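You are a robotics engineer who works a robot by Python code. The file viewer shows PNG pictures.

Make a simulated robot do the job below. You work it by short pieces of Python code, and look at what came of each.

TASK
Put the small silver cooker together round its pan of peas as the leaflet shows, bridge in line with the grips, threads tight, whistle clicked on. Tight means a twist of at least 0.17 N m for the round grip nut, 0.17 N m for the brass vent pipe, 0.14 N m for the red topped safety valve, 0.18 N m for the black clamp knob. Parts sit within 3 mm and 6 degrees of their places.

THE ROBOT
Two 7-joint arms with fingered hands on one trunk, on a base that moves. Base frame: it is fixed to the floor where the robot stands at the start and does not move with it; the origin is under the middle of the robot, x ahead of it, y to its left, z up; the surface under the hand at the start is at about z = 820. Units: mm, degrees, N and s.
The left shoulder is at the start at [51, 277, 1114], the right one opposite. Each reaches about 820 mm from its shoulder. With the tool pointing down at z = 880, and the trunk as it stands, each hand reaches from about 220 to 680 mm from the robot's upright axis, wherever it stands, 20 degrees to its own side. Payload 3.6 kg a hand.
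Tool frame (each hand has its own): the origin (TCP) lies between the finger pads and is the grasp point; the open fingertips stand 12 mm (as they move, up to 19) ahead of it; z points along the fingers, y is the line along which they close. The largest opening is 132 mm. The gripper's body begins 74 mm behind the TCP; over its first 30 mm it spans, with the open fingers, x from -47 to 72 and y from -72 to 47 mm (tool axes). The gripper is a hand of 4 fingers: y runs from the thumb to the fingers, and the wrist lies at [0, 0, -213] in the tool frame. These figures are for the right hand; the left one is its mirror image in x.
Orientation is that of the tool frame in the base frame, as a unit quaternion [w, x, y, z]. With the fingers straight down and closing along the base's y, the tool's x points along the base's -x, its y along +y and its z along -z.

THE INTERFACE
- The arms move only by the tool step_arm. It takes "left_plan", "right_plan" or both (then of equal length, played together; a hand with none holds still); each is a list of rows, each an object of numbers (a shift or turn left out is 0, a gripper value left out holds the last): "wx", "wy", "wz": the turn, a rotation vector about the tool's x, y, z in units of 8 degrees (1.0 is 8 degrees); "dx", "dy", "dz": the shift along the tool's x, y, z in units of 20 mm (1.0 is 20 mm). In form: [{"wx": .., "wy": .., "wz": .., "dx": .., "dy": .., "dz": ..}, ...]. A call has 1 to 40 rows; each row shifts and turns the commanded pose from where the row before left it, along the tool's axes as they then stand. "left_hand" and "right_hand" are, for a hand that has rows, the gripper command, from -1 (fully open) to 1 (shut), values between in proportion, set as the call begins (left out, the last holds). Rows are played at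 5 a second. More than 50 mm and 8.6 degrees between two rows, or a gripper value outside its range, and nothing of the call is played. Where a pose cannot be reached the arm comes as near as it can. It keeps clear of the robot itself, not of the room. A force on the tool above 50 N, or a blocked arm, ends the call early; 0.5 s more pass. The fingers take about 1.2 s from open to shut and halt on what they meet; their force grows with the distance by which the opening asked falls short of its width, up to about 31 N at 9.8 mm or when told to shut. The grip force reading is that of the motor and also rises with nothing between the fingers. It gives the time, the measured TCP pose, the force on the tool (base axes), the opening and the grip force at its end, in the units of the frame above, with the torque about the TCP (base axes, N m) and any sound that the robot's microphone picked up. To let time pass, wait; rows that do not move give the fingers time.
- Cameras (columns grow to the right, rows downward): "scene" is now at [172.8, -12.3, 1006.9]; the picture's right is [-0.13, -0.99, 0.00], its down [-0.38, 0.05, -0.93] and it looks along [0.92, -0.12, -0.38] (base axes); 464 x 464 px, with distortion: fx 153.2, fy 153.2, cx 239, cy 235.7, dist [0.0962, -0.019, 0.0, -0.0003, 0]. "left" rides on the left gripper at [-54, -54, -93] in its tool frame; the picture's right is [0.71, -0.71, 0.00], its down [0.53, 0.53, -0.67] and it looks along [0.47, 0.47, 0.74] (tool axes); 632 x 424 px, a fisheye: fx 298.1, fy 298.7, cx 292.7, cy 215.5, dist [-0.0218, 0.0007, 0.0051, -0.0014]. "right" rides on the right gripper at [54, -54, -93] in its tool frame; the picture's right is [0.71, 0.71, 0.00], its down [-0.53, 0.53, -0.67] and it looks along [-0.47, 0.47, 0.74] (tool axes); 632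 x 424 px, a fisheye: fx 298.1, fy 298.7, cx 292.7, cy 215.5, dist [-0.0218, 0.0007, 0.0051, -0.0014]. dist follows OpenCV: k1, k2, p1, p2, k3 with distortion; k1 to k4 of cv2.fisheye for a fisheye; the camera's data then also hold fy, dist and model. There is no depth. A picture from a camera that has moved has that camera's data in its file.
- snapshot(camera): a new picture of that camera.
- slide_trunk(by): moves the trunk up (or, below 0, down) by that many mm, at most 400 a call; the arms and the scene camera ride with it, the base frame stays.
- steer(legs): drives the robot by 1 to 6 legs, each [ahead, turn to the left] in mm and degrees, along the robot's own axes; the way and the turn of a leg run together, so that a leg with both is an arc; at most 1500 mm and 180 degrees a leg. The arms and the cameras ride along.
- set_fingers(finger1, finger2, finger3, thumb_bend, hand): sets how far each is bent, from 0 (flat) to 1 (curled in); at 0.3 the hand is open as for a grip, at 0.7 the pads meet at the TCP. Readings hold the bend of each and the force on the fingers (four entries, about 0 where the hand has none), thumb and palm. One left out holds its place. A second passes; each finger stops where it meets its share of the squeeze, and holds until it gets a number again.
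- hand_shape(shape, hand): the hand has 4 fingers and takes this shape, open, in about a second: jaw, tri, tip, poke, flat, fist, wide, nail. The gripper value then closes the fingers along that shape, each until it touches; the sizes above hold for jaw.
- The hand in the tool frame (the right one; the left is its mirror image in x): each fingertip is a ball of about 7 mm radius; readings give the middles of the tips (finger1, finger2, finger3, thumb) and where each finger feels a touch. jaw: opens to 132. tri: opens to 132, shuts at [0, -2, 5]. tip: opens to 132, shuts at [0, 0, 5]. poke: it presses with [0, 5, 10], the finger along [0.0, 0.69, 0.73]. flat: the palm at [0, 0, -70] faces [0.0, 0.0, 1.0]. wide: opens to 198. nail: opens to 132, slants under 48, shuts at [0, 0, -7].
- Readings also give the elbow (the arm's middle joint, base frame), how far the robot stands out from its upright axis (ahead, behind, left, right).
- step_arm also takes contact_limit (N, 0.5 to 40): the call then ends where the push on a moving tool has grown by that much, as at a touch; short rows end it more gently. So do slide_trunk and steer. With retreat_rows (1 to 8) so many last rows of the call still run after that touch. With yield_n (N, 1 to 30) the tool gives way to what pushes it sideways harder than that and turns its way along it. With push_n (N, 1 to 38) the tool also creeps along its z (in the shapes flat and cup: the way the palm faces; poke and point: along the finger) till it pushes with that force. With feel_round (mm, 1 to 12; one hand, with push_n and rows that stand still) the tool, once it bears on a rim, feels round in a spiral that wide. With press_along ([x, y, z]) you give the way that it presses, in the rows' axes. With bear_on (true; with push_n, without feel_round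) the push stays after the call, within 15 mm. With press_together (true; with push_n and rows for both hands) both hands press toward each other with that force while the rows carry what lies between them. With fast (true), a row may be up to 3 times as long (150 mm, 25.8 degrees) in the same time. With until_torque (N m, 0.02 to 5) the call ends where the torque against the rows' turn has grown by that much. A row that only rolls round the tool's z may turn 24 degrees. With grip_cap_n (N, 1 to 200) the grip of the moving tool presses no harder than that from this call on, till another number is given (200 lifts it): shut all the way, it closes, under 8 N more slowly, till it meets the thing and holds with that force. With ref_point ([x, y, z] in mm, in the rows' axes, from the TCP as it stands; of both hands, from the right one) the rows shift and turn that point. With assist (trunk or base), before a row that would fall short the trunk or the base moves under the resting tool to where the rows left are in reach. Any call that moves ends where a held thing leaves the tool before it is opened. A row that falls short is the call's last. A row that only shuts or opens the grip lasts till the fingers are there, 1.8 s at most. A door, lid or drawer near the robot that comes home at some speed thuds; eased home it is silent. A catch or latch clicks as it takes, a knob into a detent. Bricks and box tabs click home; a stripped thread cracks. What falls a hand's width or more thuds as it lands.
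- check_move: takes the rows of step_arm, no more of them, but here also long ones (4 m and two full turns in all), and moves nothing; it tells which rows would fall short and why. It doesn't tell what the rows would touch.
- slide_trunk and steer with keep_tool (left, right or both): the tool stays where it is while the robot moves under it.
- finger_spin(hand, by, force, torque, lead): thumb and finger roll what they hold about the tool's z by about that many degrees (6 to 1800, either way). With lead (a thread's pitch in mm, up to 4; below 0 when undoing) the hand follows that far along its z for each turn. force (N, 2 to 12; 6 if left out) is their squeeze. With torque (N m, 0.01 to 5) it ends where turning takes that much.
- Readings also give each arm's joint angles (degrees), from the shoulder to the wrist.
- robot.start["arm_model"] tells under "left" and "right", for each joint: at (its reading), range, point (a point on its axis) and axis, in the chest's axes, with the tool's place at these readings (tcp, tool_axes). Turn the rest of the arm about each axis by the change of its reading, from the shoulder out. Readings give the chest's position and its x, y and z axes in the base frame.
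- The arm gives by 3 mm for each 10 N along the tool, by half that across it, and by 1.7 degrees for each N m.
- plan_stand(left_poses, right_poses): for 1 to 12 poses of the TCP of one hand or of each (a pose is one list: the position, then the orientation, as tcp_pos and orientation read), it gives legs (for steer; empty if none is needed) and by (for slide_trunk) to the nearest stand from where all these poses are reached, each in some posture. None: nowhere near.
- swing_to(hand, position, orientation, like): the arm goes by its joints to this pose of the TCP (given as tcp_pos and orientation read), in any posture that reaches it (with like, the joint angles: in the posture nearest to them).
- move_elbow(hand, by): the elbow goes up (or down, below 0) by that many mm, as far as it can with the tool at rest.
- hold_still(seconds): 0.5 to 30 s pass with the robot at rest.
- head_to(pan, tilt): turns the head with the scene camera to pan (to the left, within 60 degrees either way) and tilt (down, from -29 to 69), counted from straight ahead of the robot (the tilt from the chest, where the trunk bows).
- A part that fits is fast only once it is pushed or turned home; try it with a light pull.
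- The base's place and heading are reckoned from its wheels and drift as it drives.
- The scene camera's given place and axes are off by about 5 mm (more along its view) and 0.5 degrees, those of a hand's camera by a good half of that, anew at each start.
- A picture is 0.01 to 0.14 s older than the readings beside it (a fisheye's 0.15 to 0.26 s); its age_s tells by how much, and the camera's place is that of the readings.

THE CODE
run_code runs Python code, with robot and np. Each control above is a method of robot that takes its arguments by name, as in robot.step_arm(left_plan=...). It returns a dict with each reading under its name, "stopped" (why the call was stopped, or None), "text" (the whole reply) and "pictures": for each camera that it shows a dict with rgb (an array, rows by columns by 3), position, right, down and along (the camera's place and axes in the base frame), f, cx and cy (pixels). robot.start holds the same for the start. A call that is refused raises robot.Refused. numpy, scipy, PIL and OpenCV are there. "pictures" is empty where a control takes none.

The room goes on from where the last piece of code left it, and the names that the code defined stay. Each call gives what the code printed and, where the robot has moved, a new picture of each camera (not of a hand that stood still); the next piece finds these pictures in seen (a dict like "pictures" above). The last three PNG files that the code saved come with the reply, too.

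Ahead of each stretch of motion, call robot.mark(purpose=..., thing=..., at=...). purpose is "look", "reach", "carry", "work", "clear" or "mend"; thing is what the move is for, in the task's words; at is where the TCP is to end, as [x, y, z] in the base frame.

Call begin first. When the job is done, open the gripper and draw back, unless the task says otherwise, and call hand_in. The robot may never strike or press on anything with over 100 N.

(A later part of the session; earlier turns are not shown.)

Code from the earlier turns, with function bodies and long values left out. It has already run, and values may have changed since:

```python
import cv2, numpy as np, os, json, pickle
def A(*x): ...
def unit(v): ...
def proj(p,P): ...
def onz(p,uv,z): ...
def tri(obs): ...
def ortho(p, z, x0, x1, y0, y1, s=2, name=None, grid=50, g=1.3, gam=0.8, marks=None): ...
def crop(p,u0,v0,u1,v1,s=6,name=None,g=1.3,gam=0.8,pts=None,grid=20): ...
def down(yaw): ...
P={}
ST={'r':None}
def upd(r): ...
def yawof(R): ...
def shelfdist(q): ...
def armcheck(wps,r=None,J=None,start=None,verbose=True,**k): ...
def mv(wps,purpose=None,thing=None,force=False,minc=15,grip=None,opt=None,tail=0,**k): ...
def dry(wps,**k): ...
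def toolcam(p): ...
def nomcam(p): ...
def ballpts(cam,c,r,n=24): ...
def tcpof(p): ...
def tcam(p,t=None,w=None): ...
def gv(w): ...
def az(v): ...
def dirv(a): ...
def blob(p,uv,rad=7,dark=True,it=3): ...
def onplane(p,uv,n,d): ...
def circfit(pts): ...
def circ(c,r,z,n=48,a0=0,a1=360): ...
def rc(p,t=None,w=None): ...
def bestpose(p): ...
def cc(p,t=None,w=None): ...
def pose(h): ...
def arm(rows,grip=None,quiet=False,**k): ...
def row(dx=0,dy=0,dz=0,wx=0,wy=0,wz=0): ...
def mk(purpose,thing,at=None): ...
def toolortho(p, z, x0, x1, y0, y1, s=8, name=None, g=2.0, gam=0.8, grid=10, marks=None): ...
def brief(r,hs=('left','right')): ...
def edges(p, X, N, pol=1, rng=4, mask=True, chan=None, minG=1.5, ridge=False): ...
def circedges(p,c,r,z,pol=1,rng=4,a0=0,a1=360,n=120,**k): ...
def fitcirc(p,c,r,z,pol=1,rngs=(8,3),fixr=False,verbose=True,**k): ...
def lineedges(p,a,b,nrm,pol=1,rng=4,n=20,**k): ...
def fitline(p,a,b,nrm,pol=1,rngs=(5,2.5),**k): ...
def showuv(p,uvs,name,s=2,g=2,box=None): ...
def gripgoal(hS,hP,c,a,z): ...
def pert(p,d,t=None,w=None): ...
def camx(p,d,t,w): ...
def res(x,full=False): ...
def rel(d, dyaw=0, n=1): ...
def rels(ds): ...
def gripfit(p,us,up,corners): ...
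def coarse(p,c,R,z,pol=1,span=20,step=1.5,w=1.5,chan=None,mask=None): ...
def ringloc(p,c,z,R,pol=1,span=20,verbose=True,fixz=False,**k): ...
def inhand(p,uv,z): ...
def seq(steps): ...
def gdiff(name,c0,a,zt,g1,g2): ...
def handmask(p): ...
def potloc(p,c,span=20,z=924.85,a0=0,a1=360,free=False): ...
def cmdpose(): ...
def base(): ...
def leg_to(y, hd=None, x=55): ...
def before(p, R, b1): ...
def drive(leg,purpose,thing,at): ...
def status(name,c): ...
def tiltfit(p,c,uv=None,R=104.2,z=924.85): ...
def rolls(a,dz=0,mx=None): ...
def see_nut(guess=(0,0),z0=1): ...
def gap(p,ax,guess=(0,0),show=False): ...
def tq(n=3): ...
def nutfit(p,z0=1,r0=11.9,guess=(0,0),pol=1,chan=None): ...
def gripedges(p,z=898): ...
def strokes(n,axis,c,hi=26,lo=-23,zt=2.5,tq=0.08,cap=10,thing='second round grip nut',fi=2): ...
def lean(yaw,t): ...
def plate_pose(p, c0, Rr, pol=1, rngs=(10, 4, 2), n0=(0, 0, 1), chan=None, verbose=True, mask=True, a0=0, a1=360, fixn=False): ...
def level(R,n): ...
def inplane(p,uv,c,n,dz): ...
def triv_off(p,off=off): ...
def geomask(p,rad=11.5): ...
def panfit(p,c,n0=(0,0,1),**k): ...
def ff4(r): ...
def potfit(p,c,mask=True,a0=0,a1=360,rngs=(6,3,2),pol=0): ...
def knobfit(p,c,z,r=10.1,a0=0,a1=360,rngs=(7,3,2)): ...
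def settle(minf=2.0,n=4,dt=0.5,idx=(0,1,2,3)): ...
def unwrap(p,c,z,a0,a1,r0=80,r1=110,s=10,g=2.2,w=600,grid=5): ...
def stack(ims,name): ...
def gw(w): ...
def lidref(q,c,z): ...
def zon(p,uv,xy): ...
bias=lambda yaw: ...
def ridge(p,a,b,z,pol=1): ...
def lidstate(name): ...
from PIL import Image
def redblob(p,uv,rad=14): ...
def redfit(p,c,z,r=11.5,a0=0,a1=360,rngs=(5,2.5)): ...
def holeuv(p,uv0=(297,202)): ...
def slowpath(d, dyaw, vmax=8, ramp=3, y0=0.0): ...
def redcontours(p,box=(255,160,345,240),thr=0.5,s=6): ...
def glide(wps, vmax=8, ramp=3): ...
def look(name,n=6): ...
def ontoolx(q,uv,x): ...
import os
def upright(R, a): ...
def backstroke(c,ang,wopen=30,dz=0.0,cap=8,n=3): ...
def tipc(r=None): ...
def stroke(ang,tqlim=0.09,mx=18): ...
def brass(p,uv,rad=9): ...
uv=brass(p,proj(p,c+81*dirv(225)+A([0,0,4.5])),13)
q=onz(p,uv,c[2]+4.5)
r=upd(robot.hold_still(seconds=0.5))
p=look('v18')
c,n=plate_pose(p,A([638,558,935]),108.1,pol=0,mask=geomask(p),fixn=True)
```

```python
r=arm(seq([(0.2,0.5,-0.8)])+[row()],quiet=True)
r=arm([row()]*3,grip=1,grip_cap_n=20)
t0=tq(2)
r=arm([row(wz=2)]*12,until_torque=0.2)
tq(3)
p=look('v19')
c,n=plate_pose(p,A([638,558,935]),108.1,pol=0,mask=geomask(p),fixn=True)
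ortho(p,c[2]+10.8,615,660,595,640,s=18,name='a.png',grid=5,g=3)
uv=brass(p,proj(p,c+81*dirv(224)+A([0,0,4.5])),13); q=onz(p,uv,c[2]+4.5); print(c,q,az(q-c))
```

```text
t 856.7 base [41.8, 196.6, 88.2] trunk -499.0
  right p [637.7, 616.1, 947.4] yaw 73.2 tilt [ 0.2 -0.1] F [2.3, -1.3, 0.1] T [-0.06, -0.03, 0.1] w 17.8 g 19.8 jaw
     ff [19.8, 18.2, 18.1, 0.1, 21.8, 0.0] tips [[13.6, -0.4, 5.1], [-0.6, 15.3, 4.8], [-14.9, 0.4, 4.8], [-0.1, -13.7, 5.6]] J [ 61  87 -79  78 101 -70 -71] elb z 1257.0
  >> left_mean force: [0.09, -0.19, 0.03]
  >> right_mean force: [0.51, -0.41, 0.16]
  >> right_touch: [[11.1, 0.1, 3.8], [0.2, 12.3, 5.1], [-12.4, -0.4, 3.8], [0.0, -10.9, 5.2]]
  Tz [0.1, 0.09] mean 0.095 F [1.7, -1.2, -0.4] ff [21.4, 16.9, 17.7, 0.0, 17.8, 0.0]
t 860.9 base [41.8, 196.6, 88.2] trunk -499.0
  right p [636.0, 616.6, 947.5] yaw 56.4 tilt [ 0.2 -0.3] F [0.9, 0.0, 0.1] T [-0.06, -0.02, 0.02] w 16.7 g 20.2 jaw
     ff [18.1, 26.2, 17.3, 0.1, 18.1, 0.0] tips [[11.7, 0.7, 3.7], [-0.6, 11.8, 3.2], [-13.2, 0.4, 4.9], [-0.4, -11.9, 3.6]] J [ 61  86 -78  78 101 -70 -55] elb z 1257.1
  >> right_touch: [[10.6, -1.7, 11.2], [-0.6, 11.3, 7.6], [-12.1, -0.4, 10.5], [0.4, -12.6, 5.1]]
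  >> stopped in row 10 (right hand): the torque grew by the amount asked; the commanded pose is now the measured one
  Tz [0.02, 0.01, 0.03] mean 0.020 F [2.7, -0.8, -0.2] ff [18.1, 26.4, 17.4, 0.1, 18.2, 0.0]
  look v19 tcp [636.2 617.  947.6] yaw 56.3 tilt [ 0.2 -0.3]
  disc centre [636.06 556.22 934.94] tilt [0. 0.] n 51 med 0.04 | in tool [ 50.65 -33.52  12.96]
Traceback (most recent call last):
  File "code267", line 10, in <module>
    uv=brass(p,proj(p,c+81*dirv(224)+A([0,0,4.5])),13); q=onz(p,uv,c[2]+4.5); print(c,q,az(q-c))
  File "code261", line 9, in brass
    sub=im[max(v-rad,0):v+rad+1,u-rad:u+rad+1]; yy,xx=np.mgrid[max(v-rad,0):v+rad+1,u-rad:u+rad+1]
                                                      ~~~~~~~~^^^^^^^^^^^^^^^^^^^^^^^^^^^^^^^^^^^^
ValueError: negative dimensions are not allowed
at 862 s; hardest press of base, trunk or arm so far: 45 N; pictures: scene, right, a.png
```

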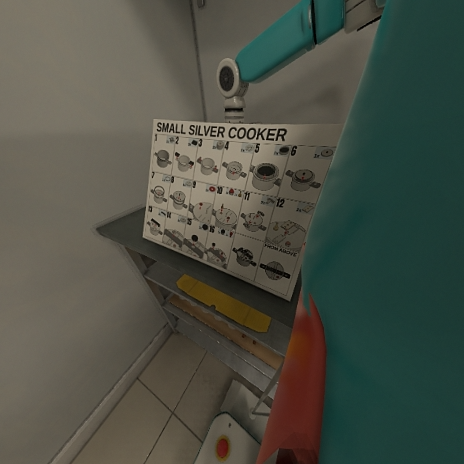

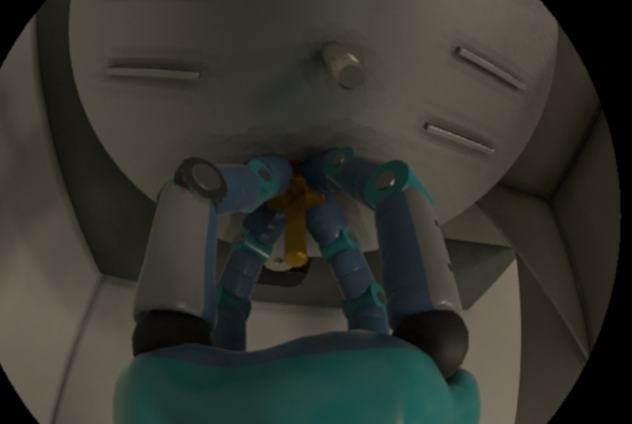

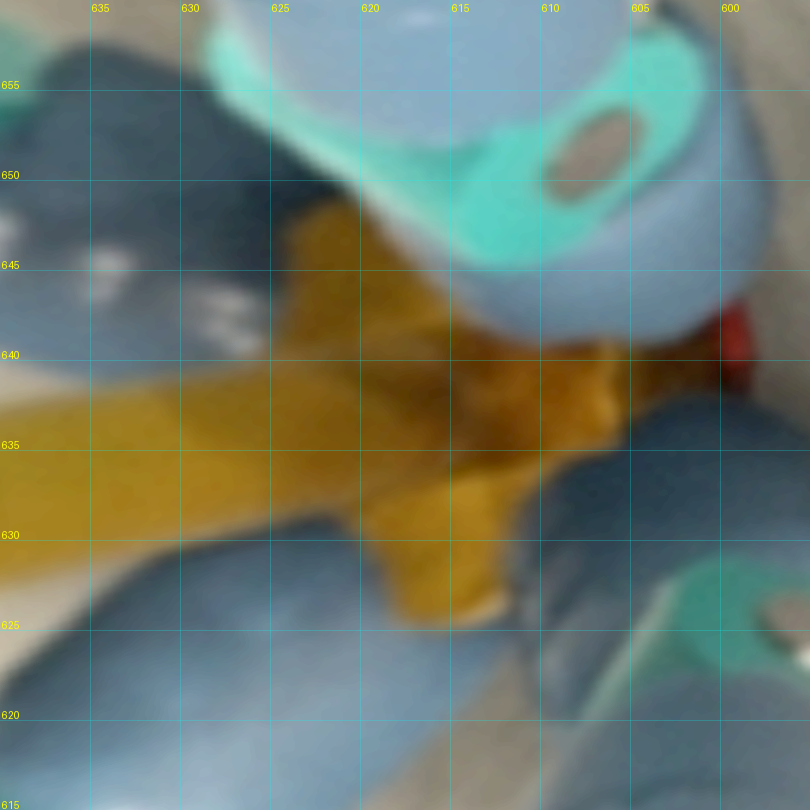

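```python
r=arm([row()]*6,grip=gv(35))
r=upd(robot.hold_still(seconds=0.8)); brief(r,'right')
p=look('v20')
c,n=plate_pose(p,A([638,558,935]),108.1,pol=0,mask=geomask(p),fixn=True)
ims=[]
for nm in ['v13','v14','v15','v18','v20']:
    q=P[nm]; cq,n=plate_pose(q,A([638,558,935]),108.1,pol=0,mask=geomask(q),fixn=True,verbose=False)
    ortho(q,cq[2]+10.8,620,654,600,634,s=14,name='t.png',grid=5,g=3); ims.append(Image.open('t.png').copy())
Wd=Image.new('RGB',(476*3,476*2))
for i,im in enumerate(ims): Wd.paste(im,(476*(i%3),476*(i//3)))
Wd.save('a.png'); os.remove('t.png')
```

```text
t 864.6 base [41.8, 196.6, 88.2] trunk -499.0
  right p [636.1, 617.5, 947.9] yaw 56.3 tilt [ 0.3 -0.2] F [-0.6, -0.2, 1.0] T [-0.03, -0.01, -0.01] w 34.4 g 0.0 jaw
     ff [0.1, 0.0, 0.0, 0.0, 0.0, 0.0] tips [[24.1, -0.2, 4.5], [-0.3, 24.8, 5.3], [-24.4, -0.7, 5.4], [0.4, -23.5, 5.6]] J [ 61  86 -78  78 101 -70 -55] elb z 1255.1
  >> left_mean force: [0.01, -0.02, 0.2]
  >> right_mean force: [0.69, 0.06, -0.19]
t 865.4 base [41.8, 196.6, 88.2] trunk -499.0
  right p [636.1, 617.5, 947.9] yaw 56.3 tilt [ 0.3 -0.2] F [0.0, 0.5, 0.5] T [0.01, 0.01, 0.01] w 34.4 g 0.1 jaw
     ff [0.1, 0.1, 0.0, 0.0, 0.1, 0.0] tips [[24.1, -0.2, 4.5], [-0.3, 24.8, 5.3], [-24.4, -0.7, 5.4], [0.4, -23.5, 5.6]] J [ 61  86 -78  78 101 -70 -55] elb z 1255.1
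  >> left_mean force: [0.2, -0.09, -0.07]
  >> right_mean force: [-0.2, -0.15, -0.24]
  look v20 tcp [635.9 617.5 948. ] yaw 56.3 tilt [ 0.2 -0.2]
  disc centre [636.6  556.56 934.63] tilt [0. 0.] n 46 med 0.04 | in tool [ 50.28 -34.26  13.58]
at 865 s; hardest press of base, trunk or arm so far: 45 N; pictures: scene, right, a.png
```

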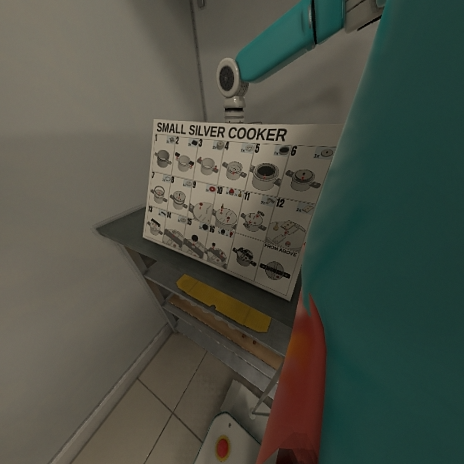

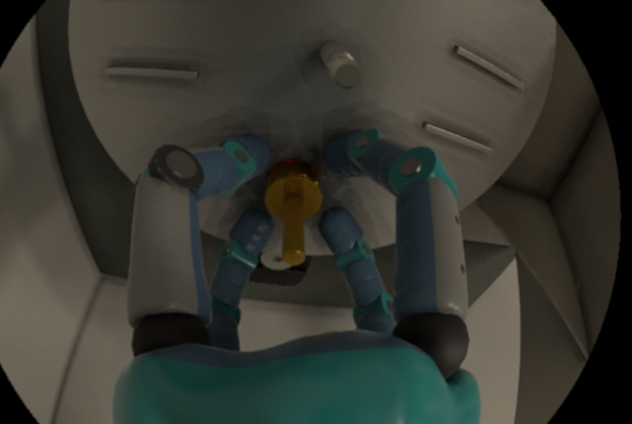

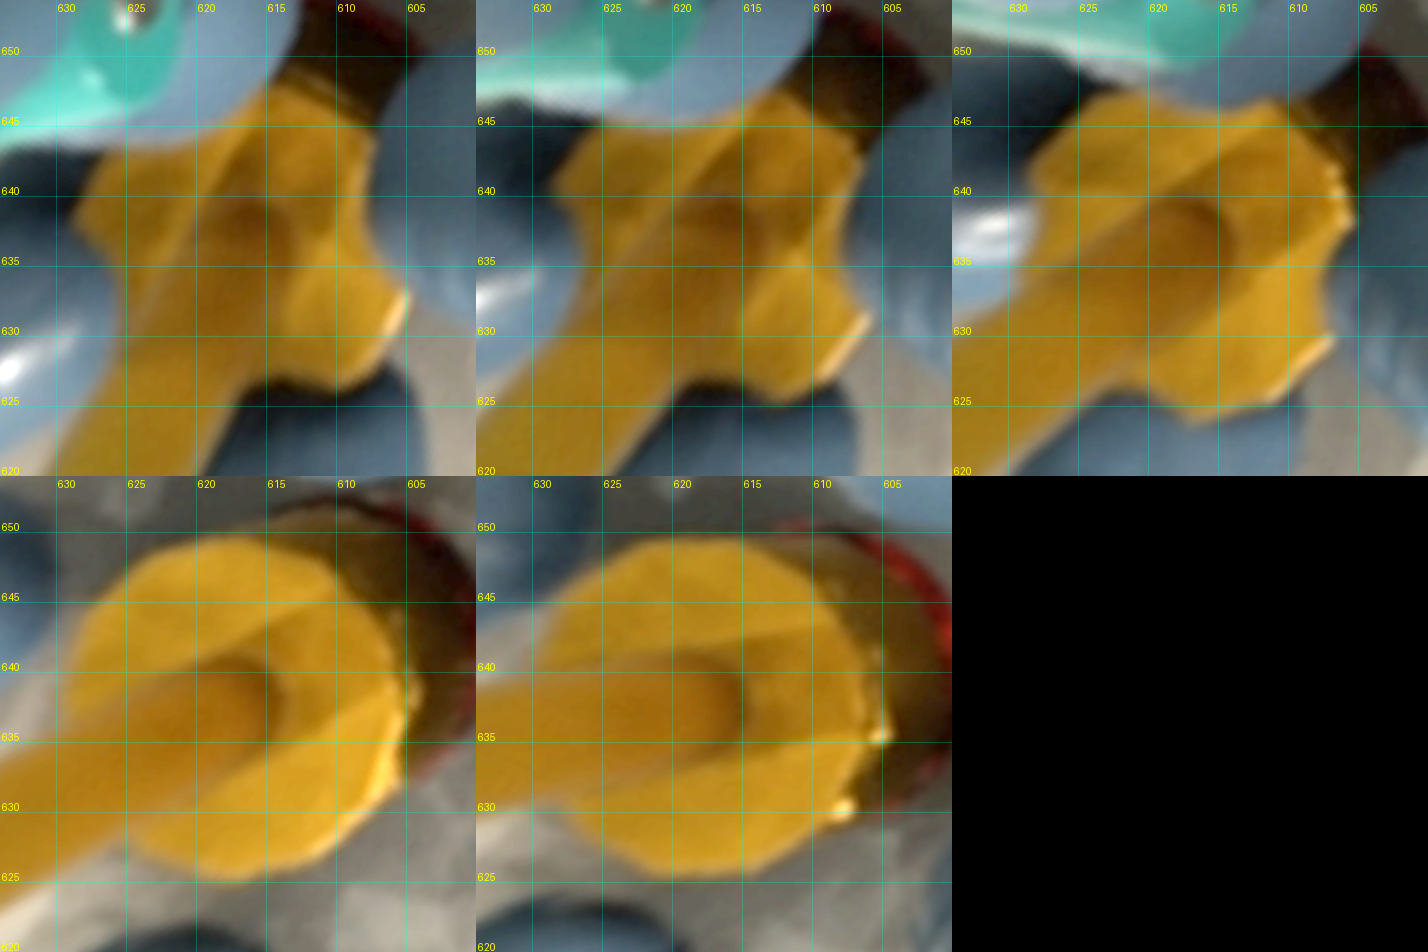

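```python
mk('clear','brass vent pipe',[648,590,1015])
r=arm(glide([(A([636.5,617.5,1000]),down(54)),(A([645,590,1018]),down(45))],vmax=22,ramp=2)+[row()]*2)
p=look('v21')
c,n=plate_pose(p,A([637,557,935]),108.1,pol=0,mask=geomask(p),fixn=True)
ortho(p,c[2],520,760,440,720,s=4,name='a.png',grid=20,g=1.7)
ortho(p,c[2]-23.5,590,690,660,740,s=8,name='b.png',grid=10,g=2.0)
```

```text
t 867.1 base [41.8, 196.6, 88.2] trunk -499.0
  right p [645.3, 589.2, 1016.1] yaw 45.2 tilt [0.1 0.1] F [-0.6, 0.2, -0.2] T [0.0, 0.01, -0.01] w 34.4 g 0.1 jaw
     ff [0.0, 0.1, 0.0, 0.0, 0.0, 0.0] tips [[24.1, -0.2, 4.5], [-0.3, 24.8, 5.3], [-24.4, -0.7, 5.4], [0.4, -23.5, 5.6]] J [ 64  96 -75  85 103 -76 -44] elb z 1290.9
  >> left_mean force: [0.27, -0.07, -0.42]
  >> right_mean force: [-0.2, -0.15, 0.31]
  look v21 tcp [ 644.8  589.5 1016.4] yaw 45.1 tilt [0.1 0.2]
  disc centre [635.64 555.25 934.59] tilt [ 0. -0.] n 57 med 0.09 | in tool [ 31.06 -17.75  81.63]
at 867 s; hardest press of base, trunk or arm so far: 45 N; pictures: scene, right, a.png, b.png
```

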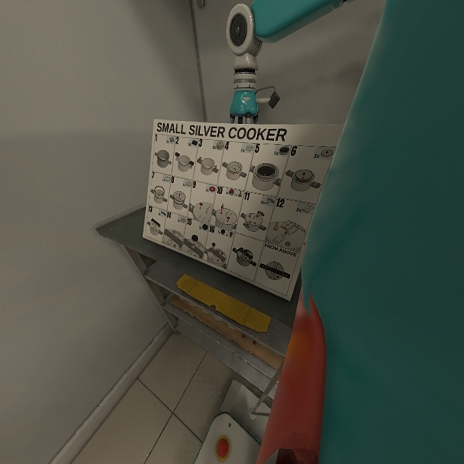

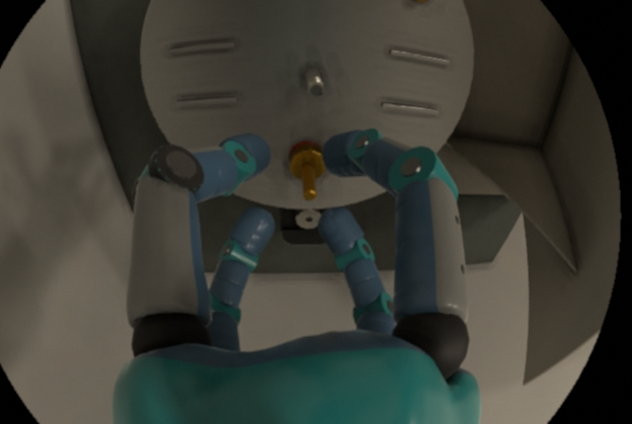

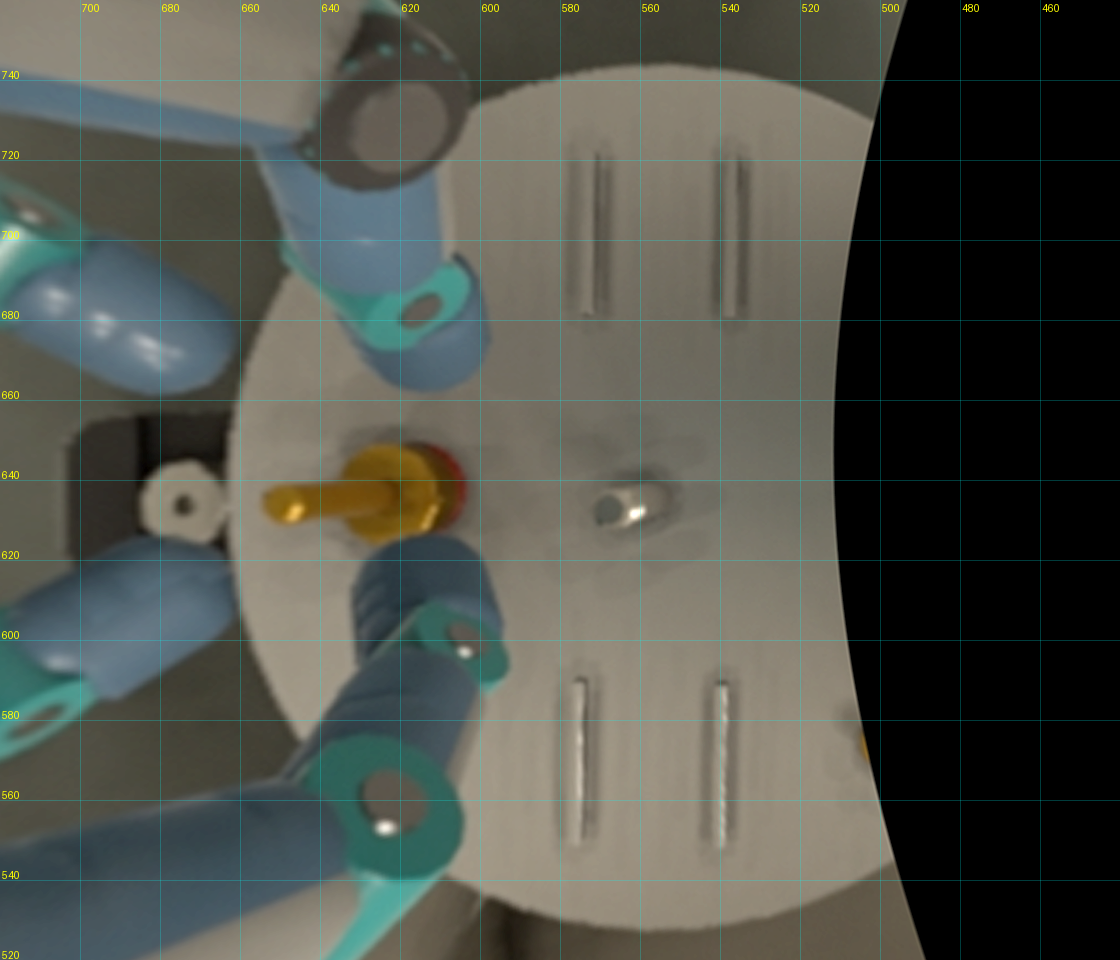

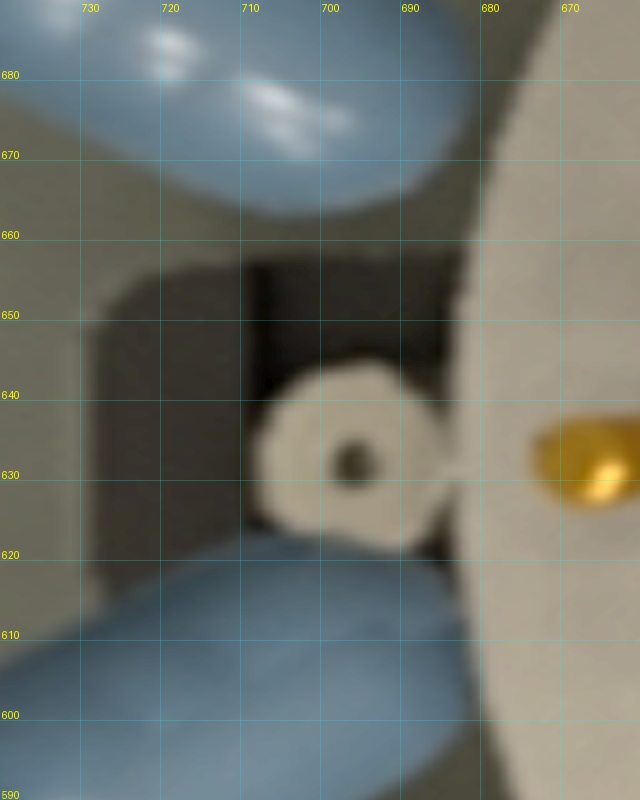

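```python
out=[]
for k,p in P.items():
    st=p.get('st')
    try:
        b=st.get('base') if isinstance(st,dict) else None
    except: b=None
    if 'tp' in p or True:
        uv=proj(p,A([350,-295,840]))
        d=np.linalg.norm(p['position']-A([350,-295,840]))
        if p.get('model','')!='' and 0<uv[0]<632 and 0<uv[1]<424 and d<420 and (A([350,-295,840])-p['position'])@p['along']>0: out.append((round(d),k,p['position'].round(),uv.round()))
for o in sorted(out,key=lambda t:t[0])[:14]: print(o)
print(type(P['v21']['st']), P['v21']['st'] if not isinstance(P['v21']['st'],dict) else list(P['v21']['st'].keys())[:40])
```

```text
(103, 'n1c', array([ 312., -299.,  936.]), array([198.,  71.]))
(121, 'n1b', array([ 308., -298.,  953.]), array([203.,  65.]))
(148, 'n1d', array([ 312., -298.,  984.]), array([225.,  45.]))
(155, 't10', array([ 420., -380.,  949.]), array([495., 163.]))
(156, 't11', array([ 420., -381.,  950.]), array([495., 164.]))
(156, 't12', array([ 420., -381.,  950.]), array([495., 164.]))
(158, 'n2b', array([ 280., -386.,  948.]), array([309., 240.]))
(159, 'n2d', array([ 342., -422.,  936.]), array([291., 274.]))
(159, 't5', array([ 423., -384.,  950.]), array([498., 167.]))
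(159, 't7', array([ 421., -384.,  952.]), array([492., 166.]))
(160, 't4', array([ 422., -385.,  951.]), array([496., 168.]))
(161, 't8', array([ 423., -384.,  951.]), array([497., 165.]))
(163, 't9', array([ 422., -385.,  956.]), array([492., 163.]))
(166, 't6', array([ 422., -383.,  961.]), array([486., 155.]))
<class 'dict'> ['stopped', 'time_s', 'left_tcp_pos', 'left_orientation', 'left_force', 'left_mean force', 'left_torque', 'left_width', 'left_grip_force', 'left_shape', 'left_bend', 'left_finger forces', 'left_fingertips', 'left_joint angles', 'left_elbow', 'right_tcp_pos', 'right_orientation', 'right_force', 'right_mean force', 'right_torque', 'right_width', 'right_grip_force', 'right_shape', 'right_bend', 'right_finger forces', 'right_fingertips', 'right_joint angles', 'right_elbow', "right joints allow a turn about the tool's z of", 'trunk travel left (down, up)', 'robot x, y, heading', 'stands out', 'chest position', 'chest axes', 'head pan, tilt', 'hardest press of base, trunk or arm so far', 'stops so far']
at 867 s; hardest press of base, trunk or arm so far: 45 N; pictures: none, as the robot has not moved
```

```python
print(sorted([(round(p['st']['robot x, y, heading'][1]),k) for k,p in P.items() if isinstance(p.get('st'),dict) and 'robot x, y, heading' in p['st']])[:12])
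crop(P['t4'],0,0,632,424,s=2,name='a.png',g=1.6,grid=100)
crop(P['n2b'],0,0,632,424,s=2,name='b.png',g=1.6,grid=100)
crop(P['n1d'],0,0,632,424,s=2,name='c.png',g=1.6,grid=100)
```

```text
[(-635, 'pn0'), (-635, 'pn1'), (-635, 'pn10'), (-635, 'pn11'), (-635, 'pn2'), (-635, 'pn3'), (-635, 'pn4'), (-635, 'pn5'), (-635, 'pn7'), (-635, 'pn8'), (-635, 'pn9'), (-635, 's9')]
at 867 s; hardest press of base, trunk or arm so far: 45 N; pictures: a.png, b.png, c.png
```

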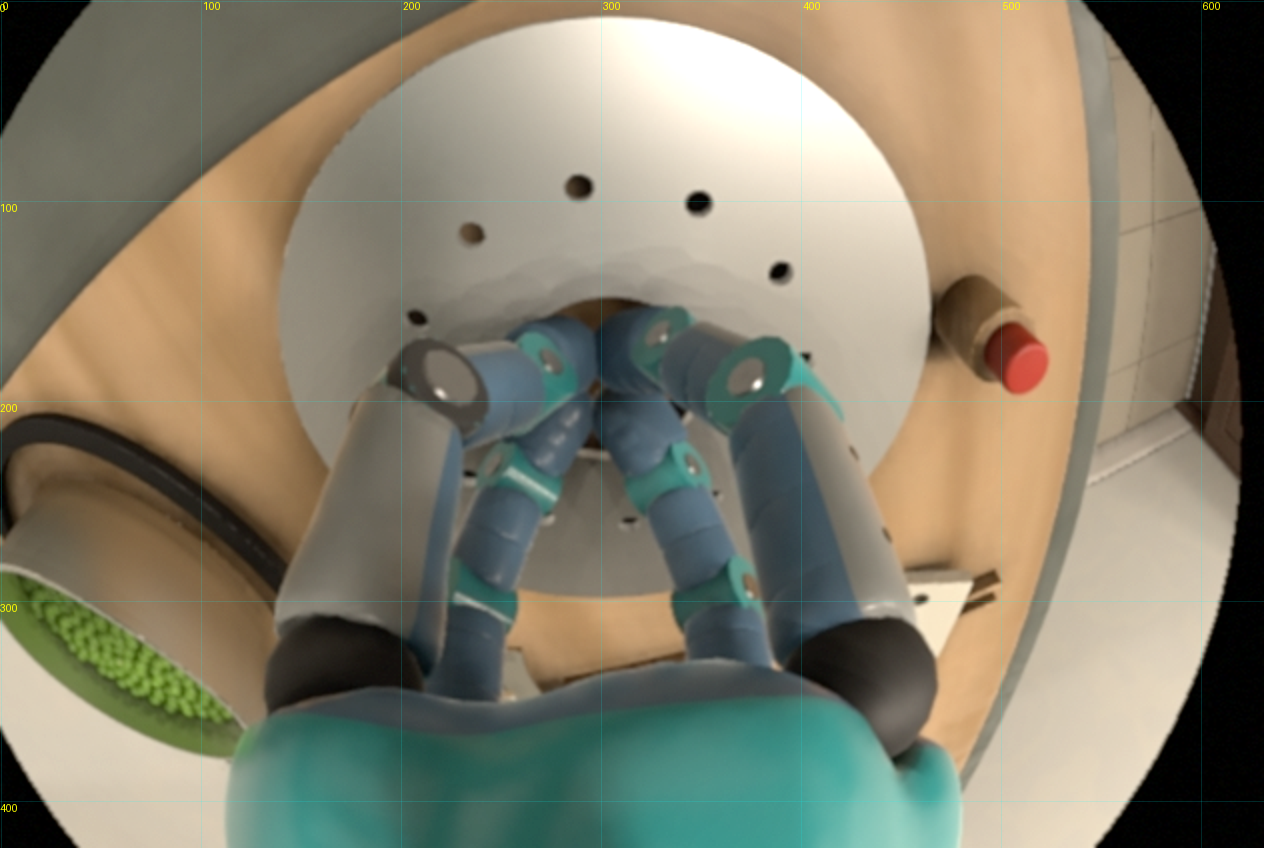

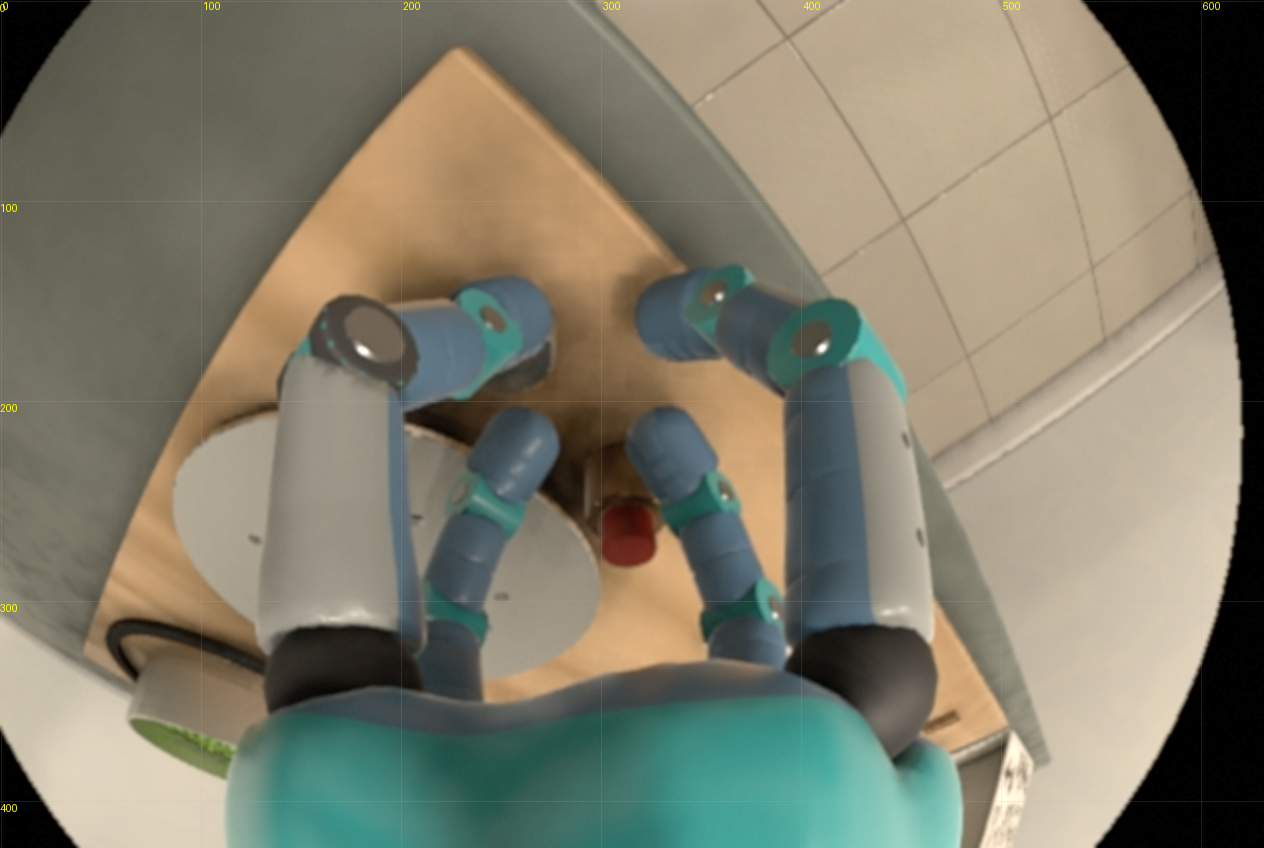

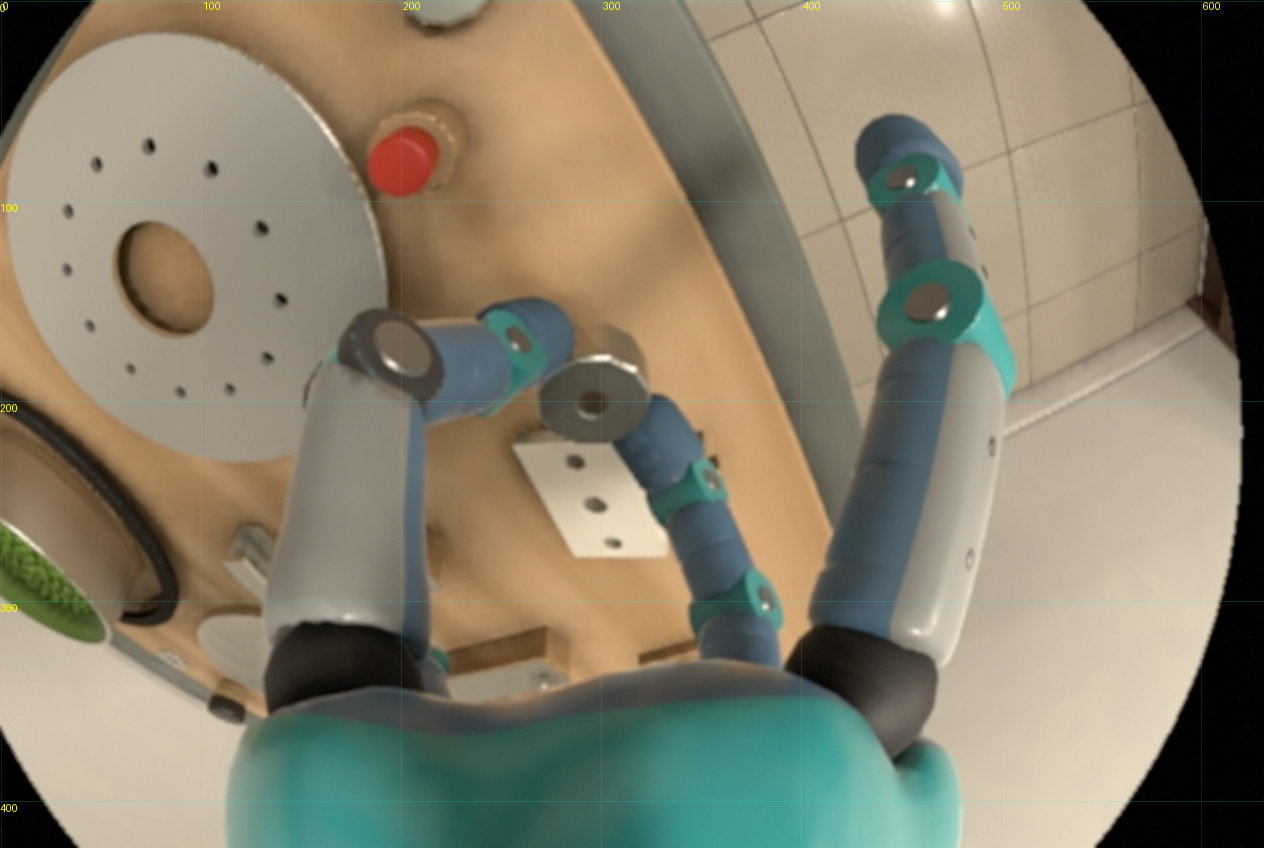

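```python
print(leg_to(-645,x=40))
r=drive([-842,2.4],'reach','red topped safety valve',[640,-250,1016])
r=upd(robot.hold_still(seconds=0.5))
p=look('sv0')
crop(p,0,0,632,424,s=2,name='a.png',g=1.4,grid=100)
```

```text
([-841.6, 3.0], array([  37.39, -644.99,   91.2 ]))
t 871.6 base [43.8, -652.9, 92.3] trunk -499.0
  right p [619.6, -221.4, 1015.5] yaw 48.9 tilt [0.1 0.2] F [-0.7, 0.0, 0.6] T [0.01, 0.03, -0.01] w 34.4 g 0.1 jaw
     ff [0.0, 0.0, 0.1, 0.1, 0.0, 0.0] tips [[24.1, -0.2, 4.5], [-0.3, 24.8, 5.3], [-24.4, -0.7, 5.4], [0.4, -23.5, 5.6]] J [ 64  96 -75  85 103 -76 -44] elb z 1290.8
  look sv0 tcp [ 618.8 -221.1 1015.5] yaw 49.0 tilt [0.1 0.3]
at 872 s; hardest press of base, trunk or arm so far: 45 N; pictures: scene, right, left, a.png
```

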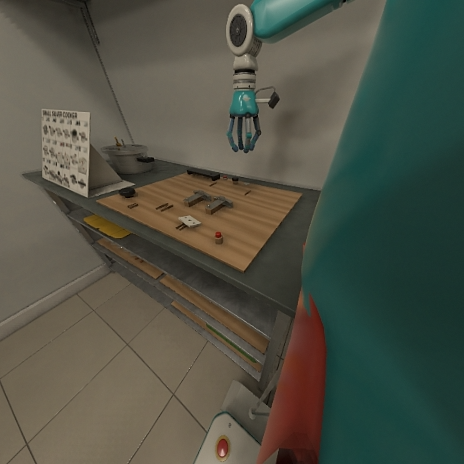

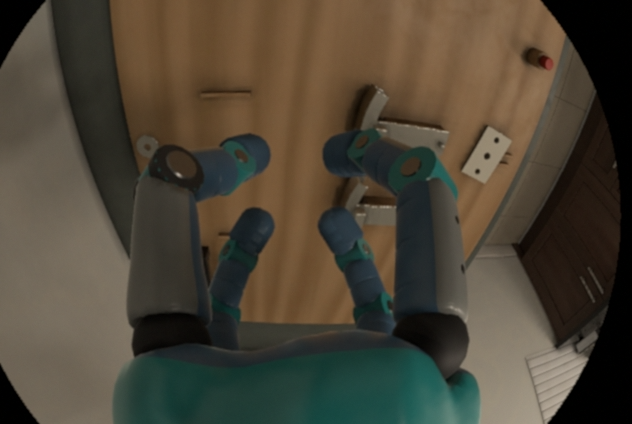

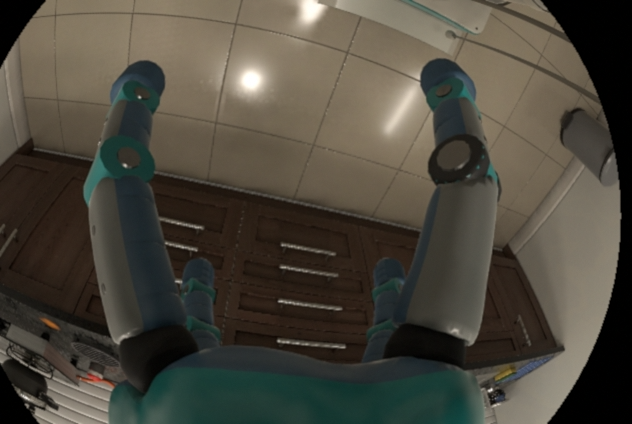

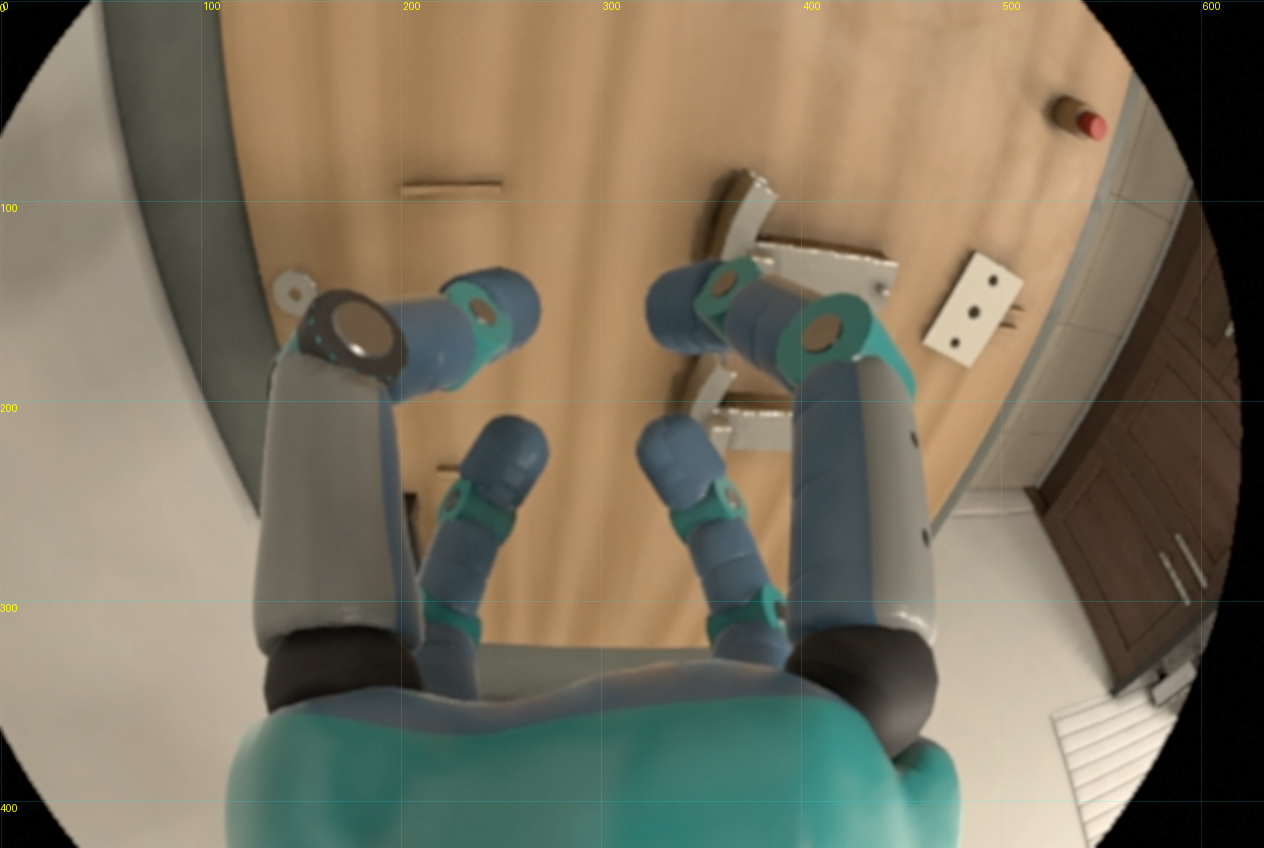

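```python
p=P['sv0']
SV=onz(p,(546,62.5),860); print(SV, onz(p,(532.5,55.5),831))
wps=[(A([SV[0]+70,SV[1]+10,950]),down(47)),(A([SV[0],SV[1],893]),down(45))]
r=mv(wps,'reach','red topped safety valve',step=40,tail=2)
p=look('sv1'); tp=p['tp']
crop(p,0,0,632,424,s=2,name='a.png',g=1.5,grid=100)
crop(p,250,100,350,210,s=8,name='b.png',g=2,grid=10)
```

```text
[ 361.55 -305.98  860.  ] [ 357.01 -306.66  831.  ]
clear: shelf 136 leaflet arm 468 hand 459 | elbow z 1222..1291 end [ 589. -441. 1223.] J [ 59.  78. -81. 126.  74. -68.  20.] err 0.0
t 874.4 base [43.8, -652.4, 92.3] trunk -499.0
  right p [360.2, -307.0, 894.0] yaw 45.3 tilt [0.1 0. ] F [-0.5, -0.2, -0.9] T [0.03, 0.02, -0.01] w 34.4 g 0.0 jaw
     ff [0.0, 0.1, 0.0, 0.0, 0.0, 0.0] tips [[24.1, -0.2, 4.5], [-0.3, 24.8, 5.3], [-24.4, -0.7, 5.4], [0.4, -23.5, 5.6]] J [ 56  78 -79 126  73 -69  21] elb z 1222.7
  >> left_mean force: [0.09, 0.11, 0.0]
  >> right_mean force: [-0.48, 0.58, 0.04]
  look sv1 tcp [ 360.  -307.9  894.7] yaw 45.3 tilt [ 0.1 -0. ]
at 874 s; hardest press of base, trunk or arm so far: 45 N; pictures: scene, right, a.png, b.png
```

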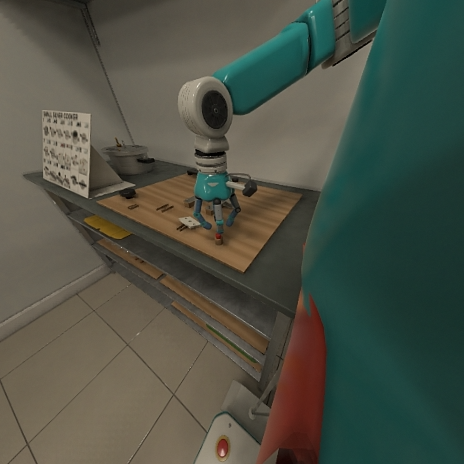

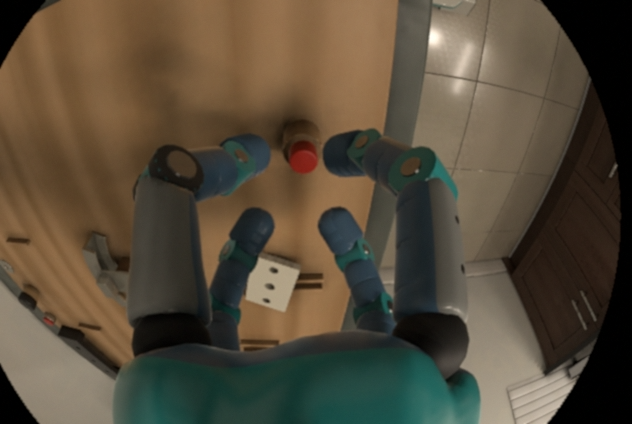

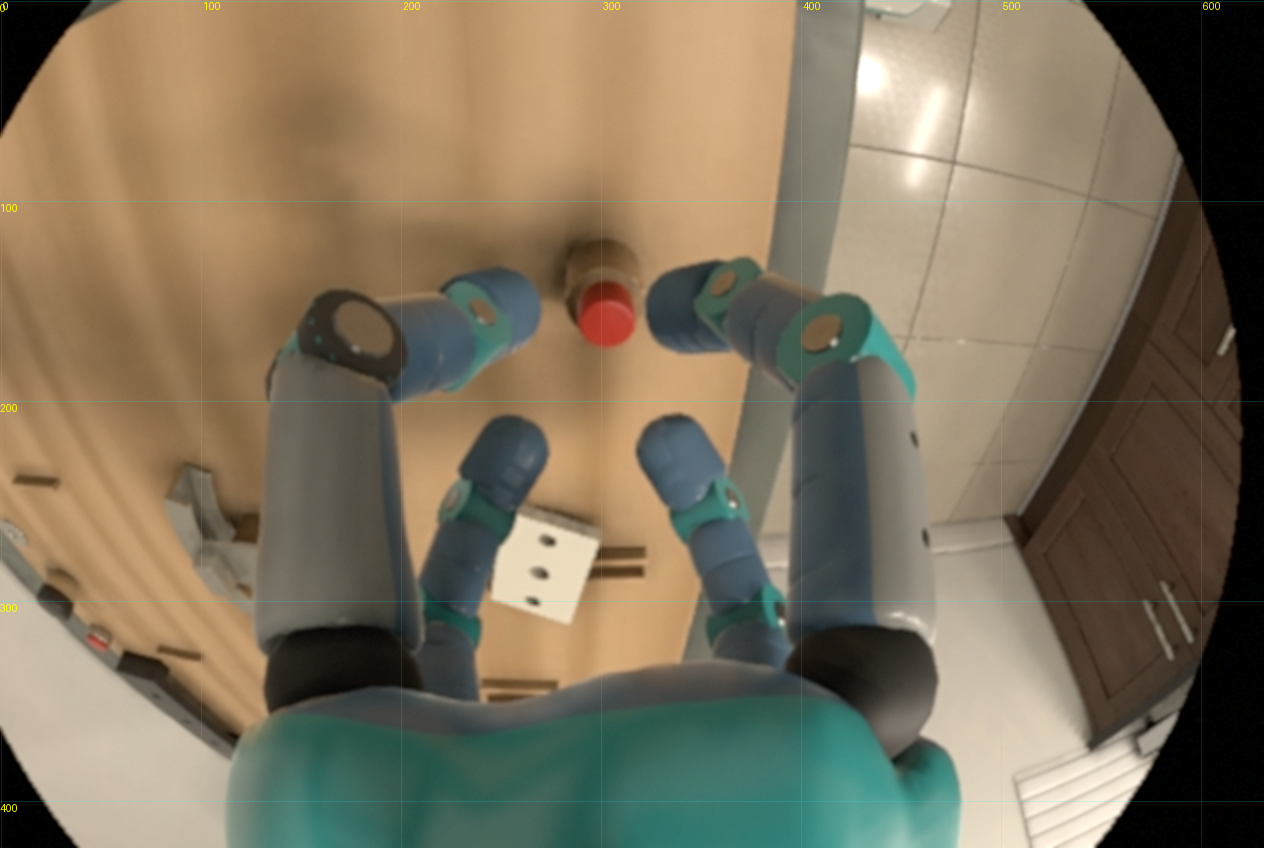

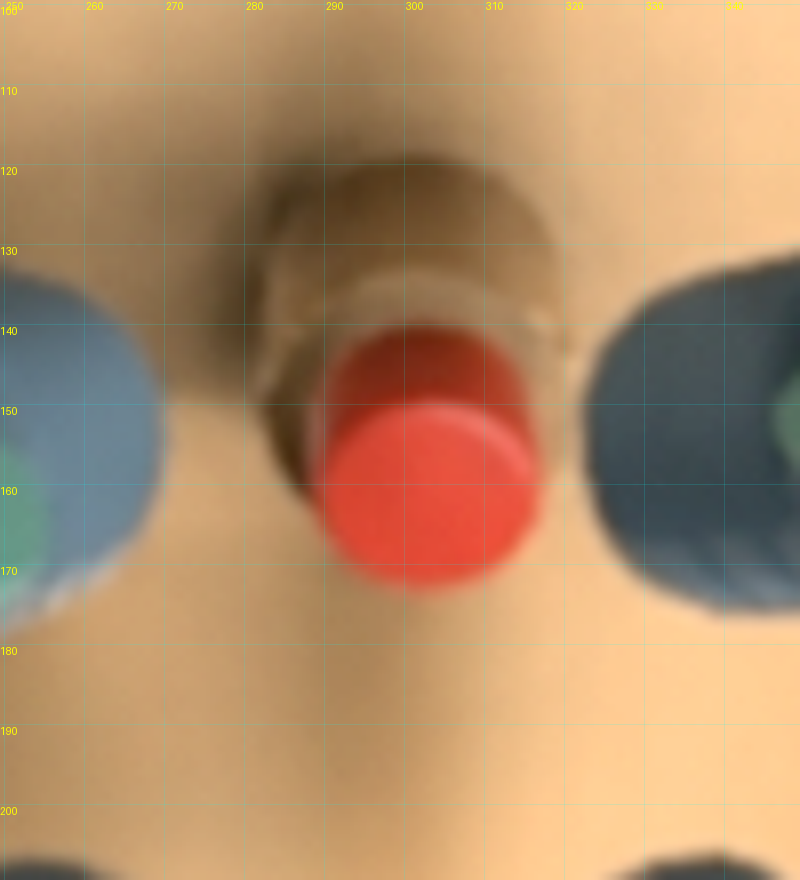

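```python
p=P['sv1']
nb=onz(p,(301,118.7),829.3); print('near bottom',nb)
L=onz(p,(282.3,134),829.3); Rr=onz(p,(319.5,134),829.3); print(L,Rr,np.linalg.norm(L-Rr))
rb=np.linalg.norm(L-Rr)/2
cen=nb[:2]+rb*unit(nb[:2]-p['position'][:2]); print('centre',cen,rb)
print('body top',zon(p,(301.5,133.6),nb[:2]),'cap top',zon(p,(303,161.5),cen))
for z in (856,858,860,862): print(z,onz(p,(303,161.5),z),np.linalg.norm(onz(p,(288.8,161.5),z)-onz(p,(317.3,161.5),z)))
print(tri([(P['sv0'],(546.5,62.7)),(p,(303,161.5))]))
```

```text
near bottom [ 356.94 -317.16  829.3 ]
[ 367.86 -307.12  829.3 ] [ 345.75 -307.33  829.3 ] 22.105734310137404
centre [ 356.1  -306.14] 11.052867155068702
body top [ 357.17 -317.14  849.24] cap top [ 356.44 -306.12  859.28]
856 [ 356.3  -304.12  856.  ] 14.944483967025622
858 [ 356.39 -305.34  858.  ] 14.721172117363723
860 [ 356.47 -306.56  860.  ] 14.497860267701824
862 [ 356.56 -307.78  862.  ] 14.274548418039926
(array([ 356.73, -305.56,  857.01]), [0.75, 1.53])
at 874 s; hardest press of base, trunk or arm so far: 45 N; pictures: none, as the robot has not moved
```

```python
tgt=A([356.4,-304.8,846.5])
mk('reach','red topped safety valve',tgt)
r=arm(glide([(A([356.6,-305,872]),down(45)),(tgt,down(45))],vmax=12,ramp=2)+[row()],grip=gv(33),contact_limit=4)
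p=look('sv2'); tp=p['tp']
ortho(p,859.3,tp[0]-25,tp[0]+25,tp[1]-25,tp[1]+25,s=14,name='a.png',grid=5,g=1.8)
cs=redcontours(p,box=(260,170,340,250))
print([len(c) for c in cs])
```

```text
t 876.9 base [43.8, -652.4, 92.3] trunk -499.0
  right p [357.1, -303.9, 845.2] yaw 44.8 tilt [ 0.2 -0.2] F [0.2, 0.8, -0.8] T [-0.05, 0.05, -0.05] w 32.8 g 0.1 jaw
     ff [0.0, 0.1, 0.0, 0.0, 0.0, 0.0] tips [[23.1, 0.0, 4.6], [0.3, 23.0, 5.2], [-23.0, 0.1, 4.4], [0.2, -22.7, 6.0]] J [ 54  73 -83 120  68 -65  22] elb z 1195.1
  look sv2 tcp [ 357.8 -304.7  845.1] yaw 44.8 tilt [ 0.1 -0.1]
[780]
at 877 s; hardest press of base, trunk or arm so far: 45 N; pictures: scene, right, a.png
```

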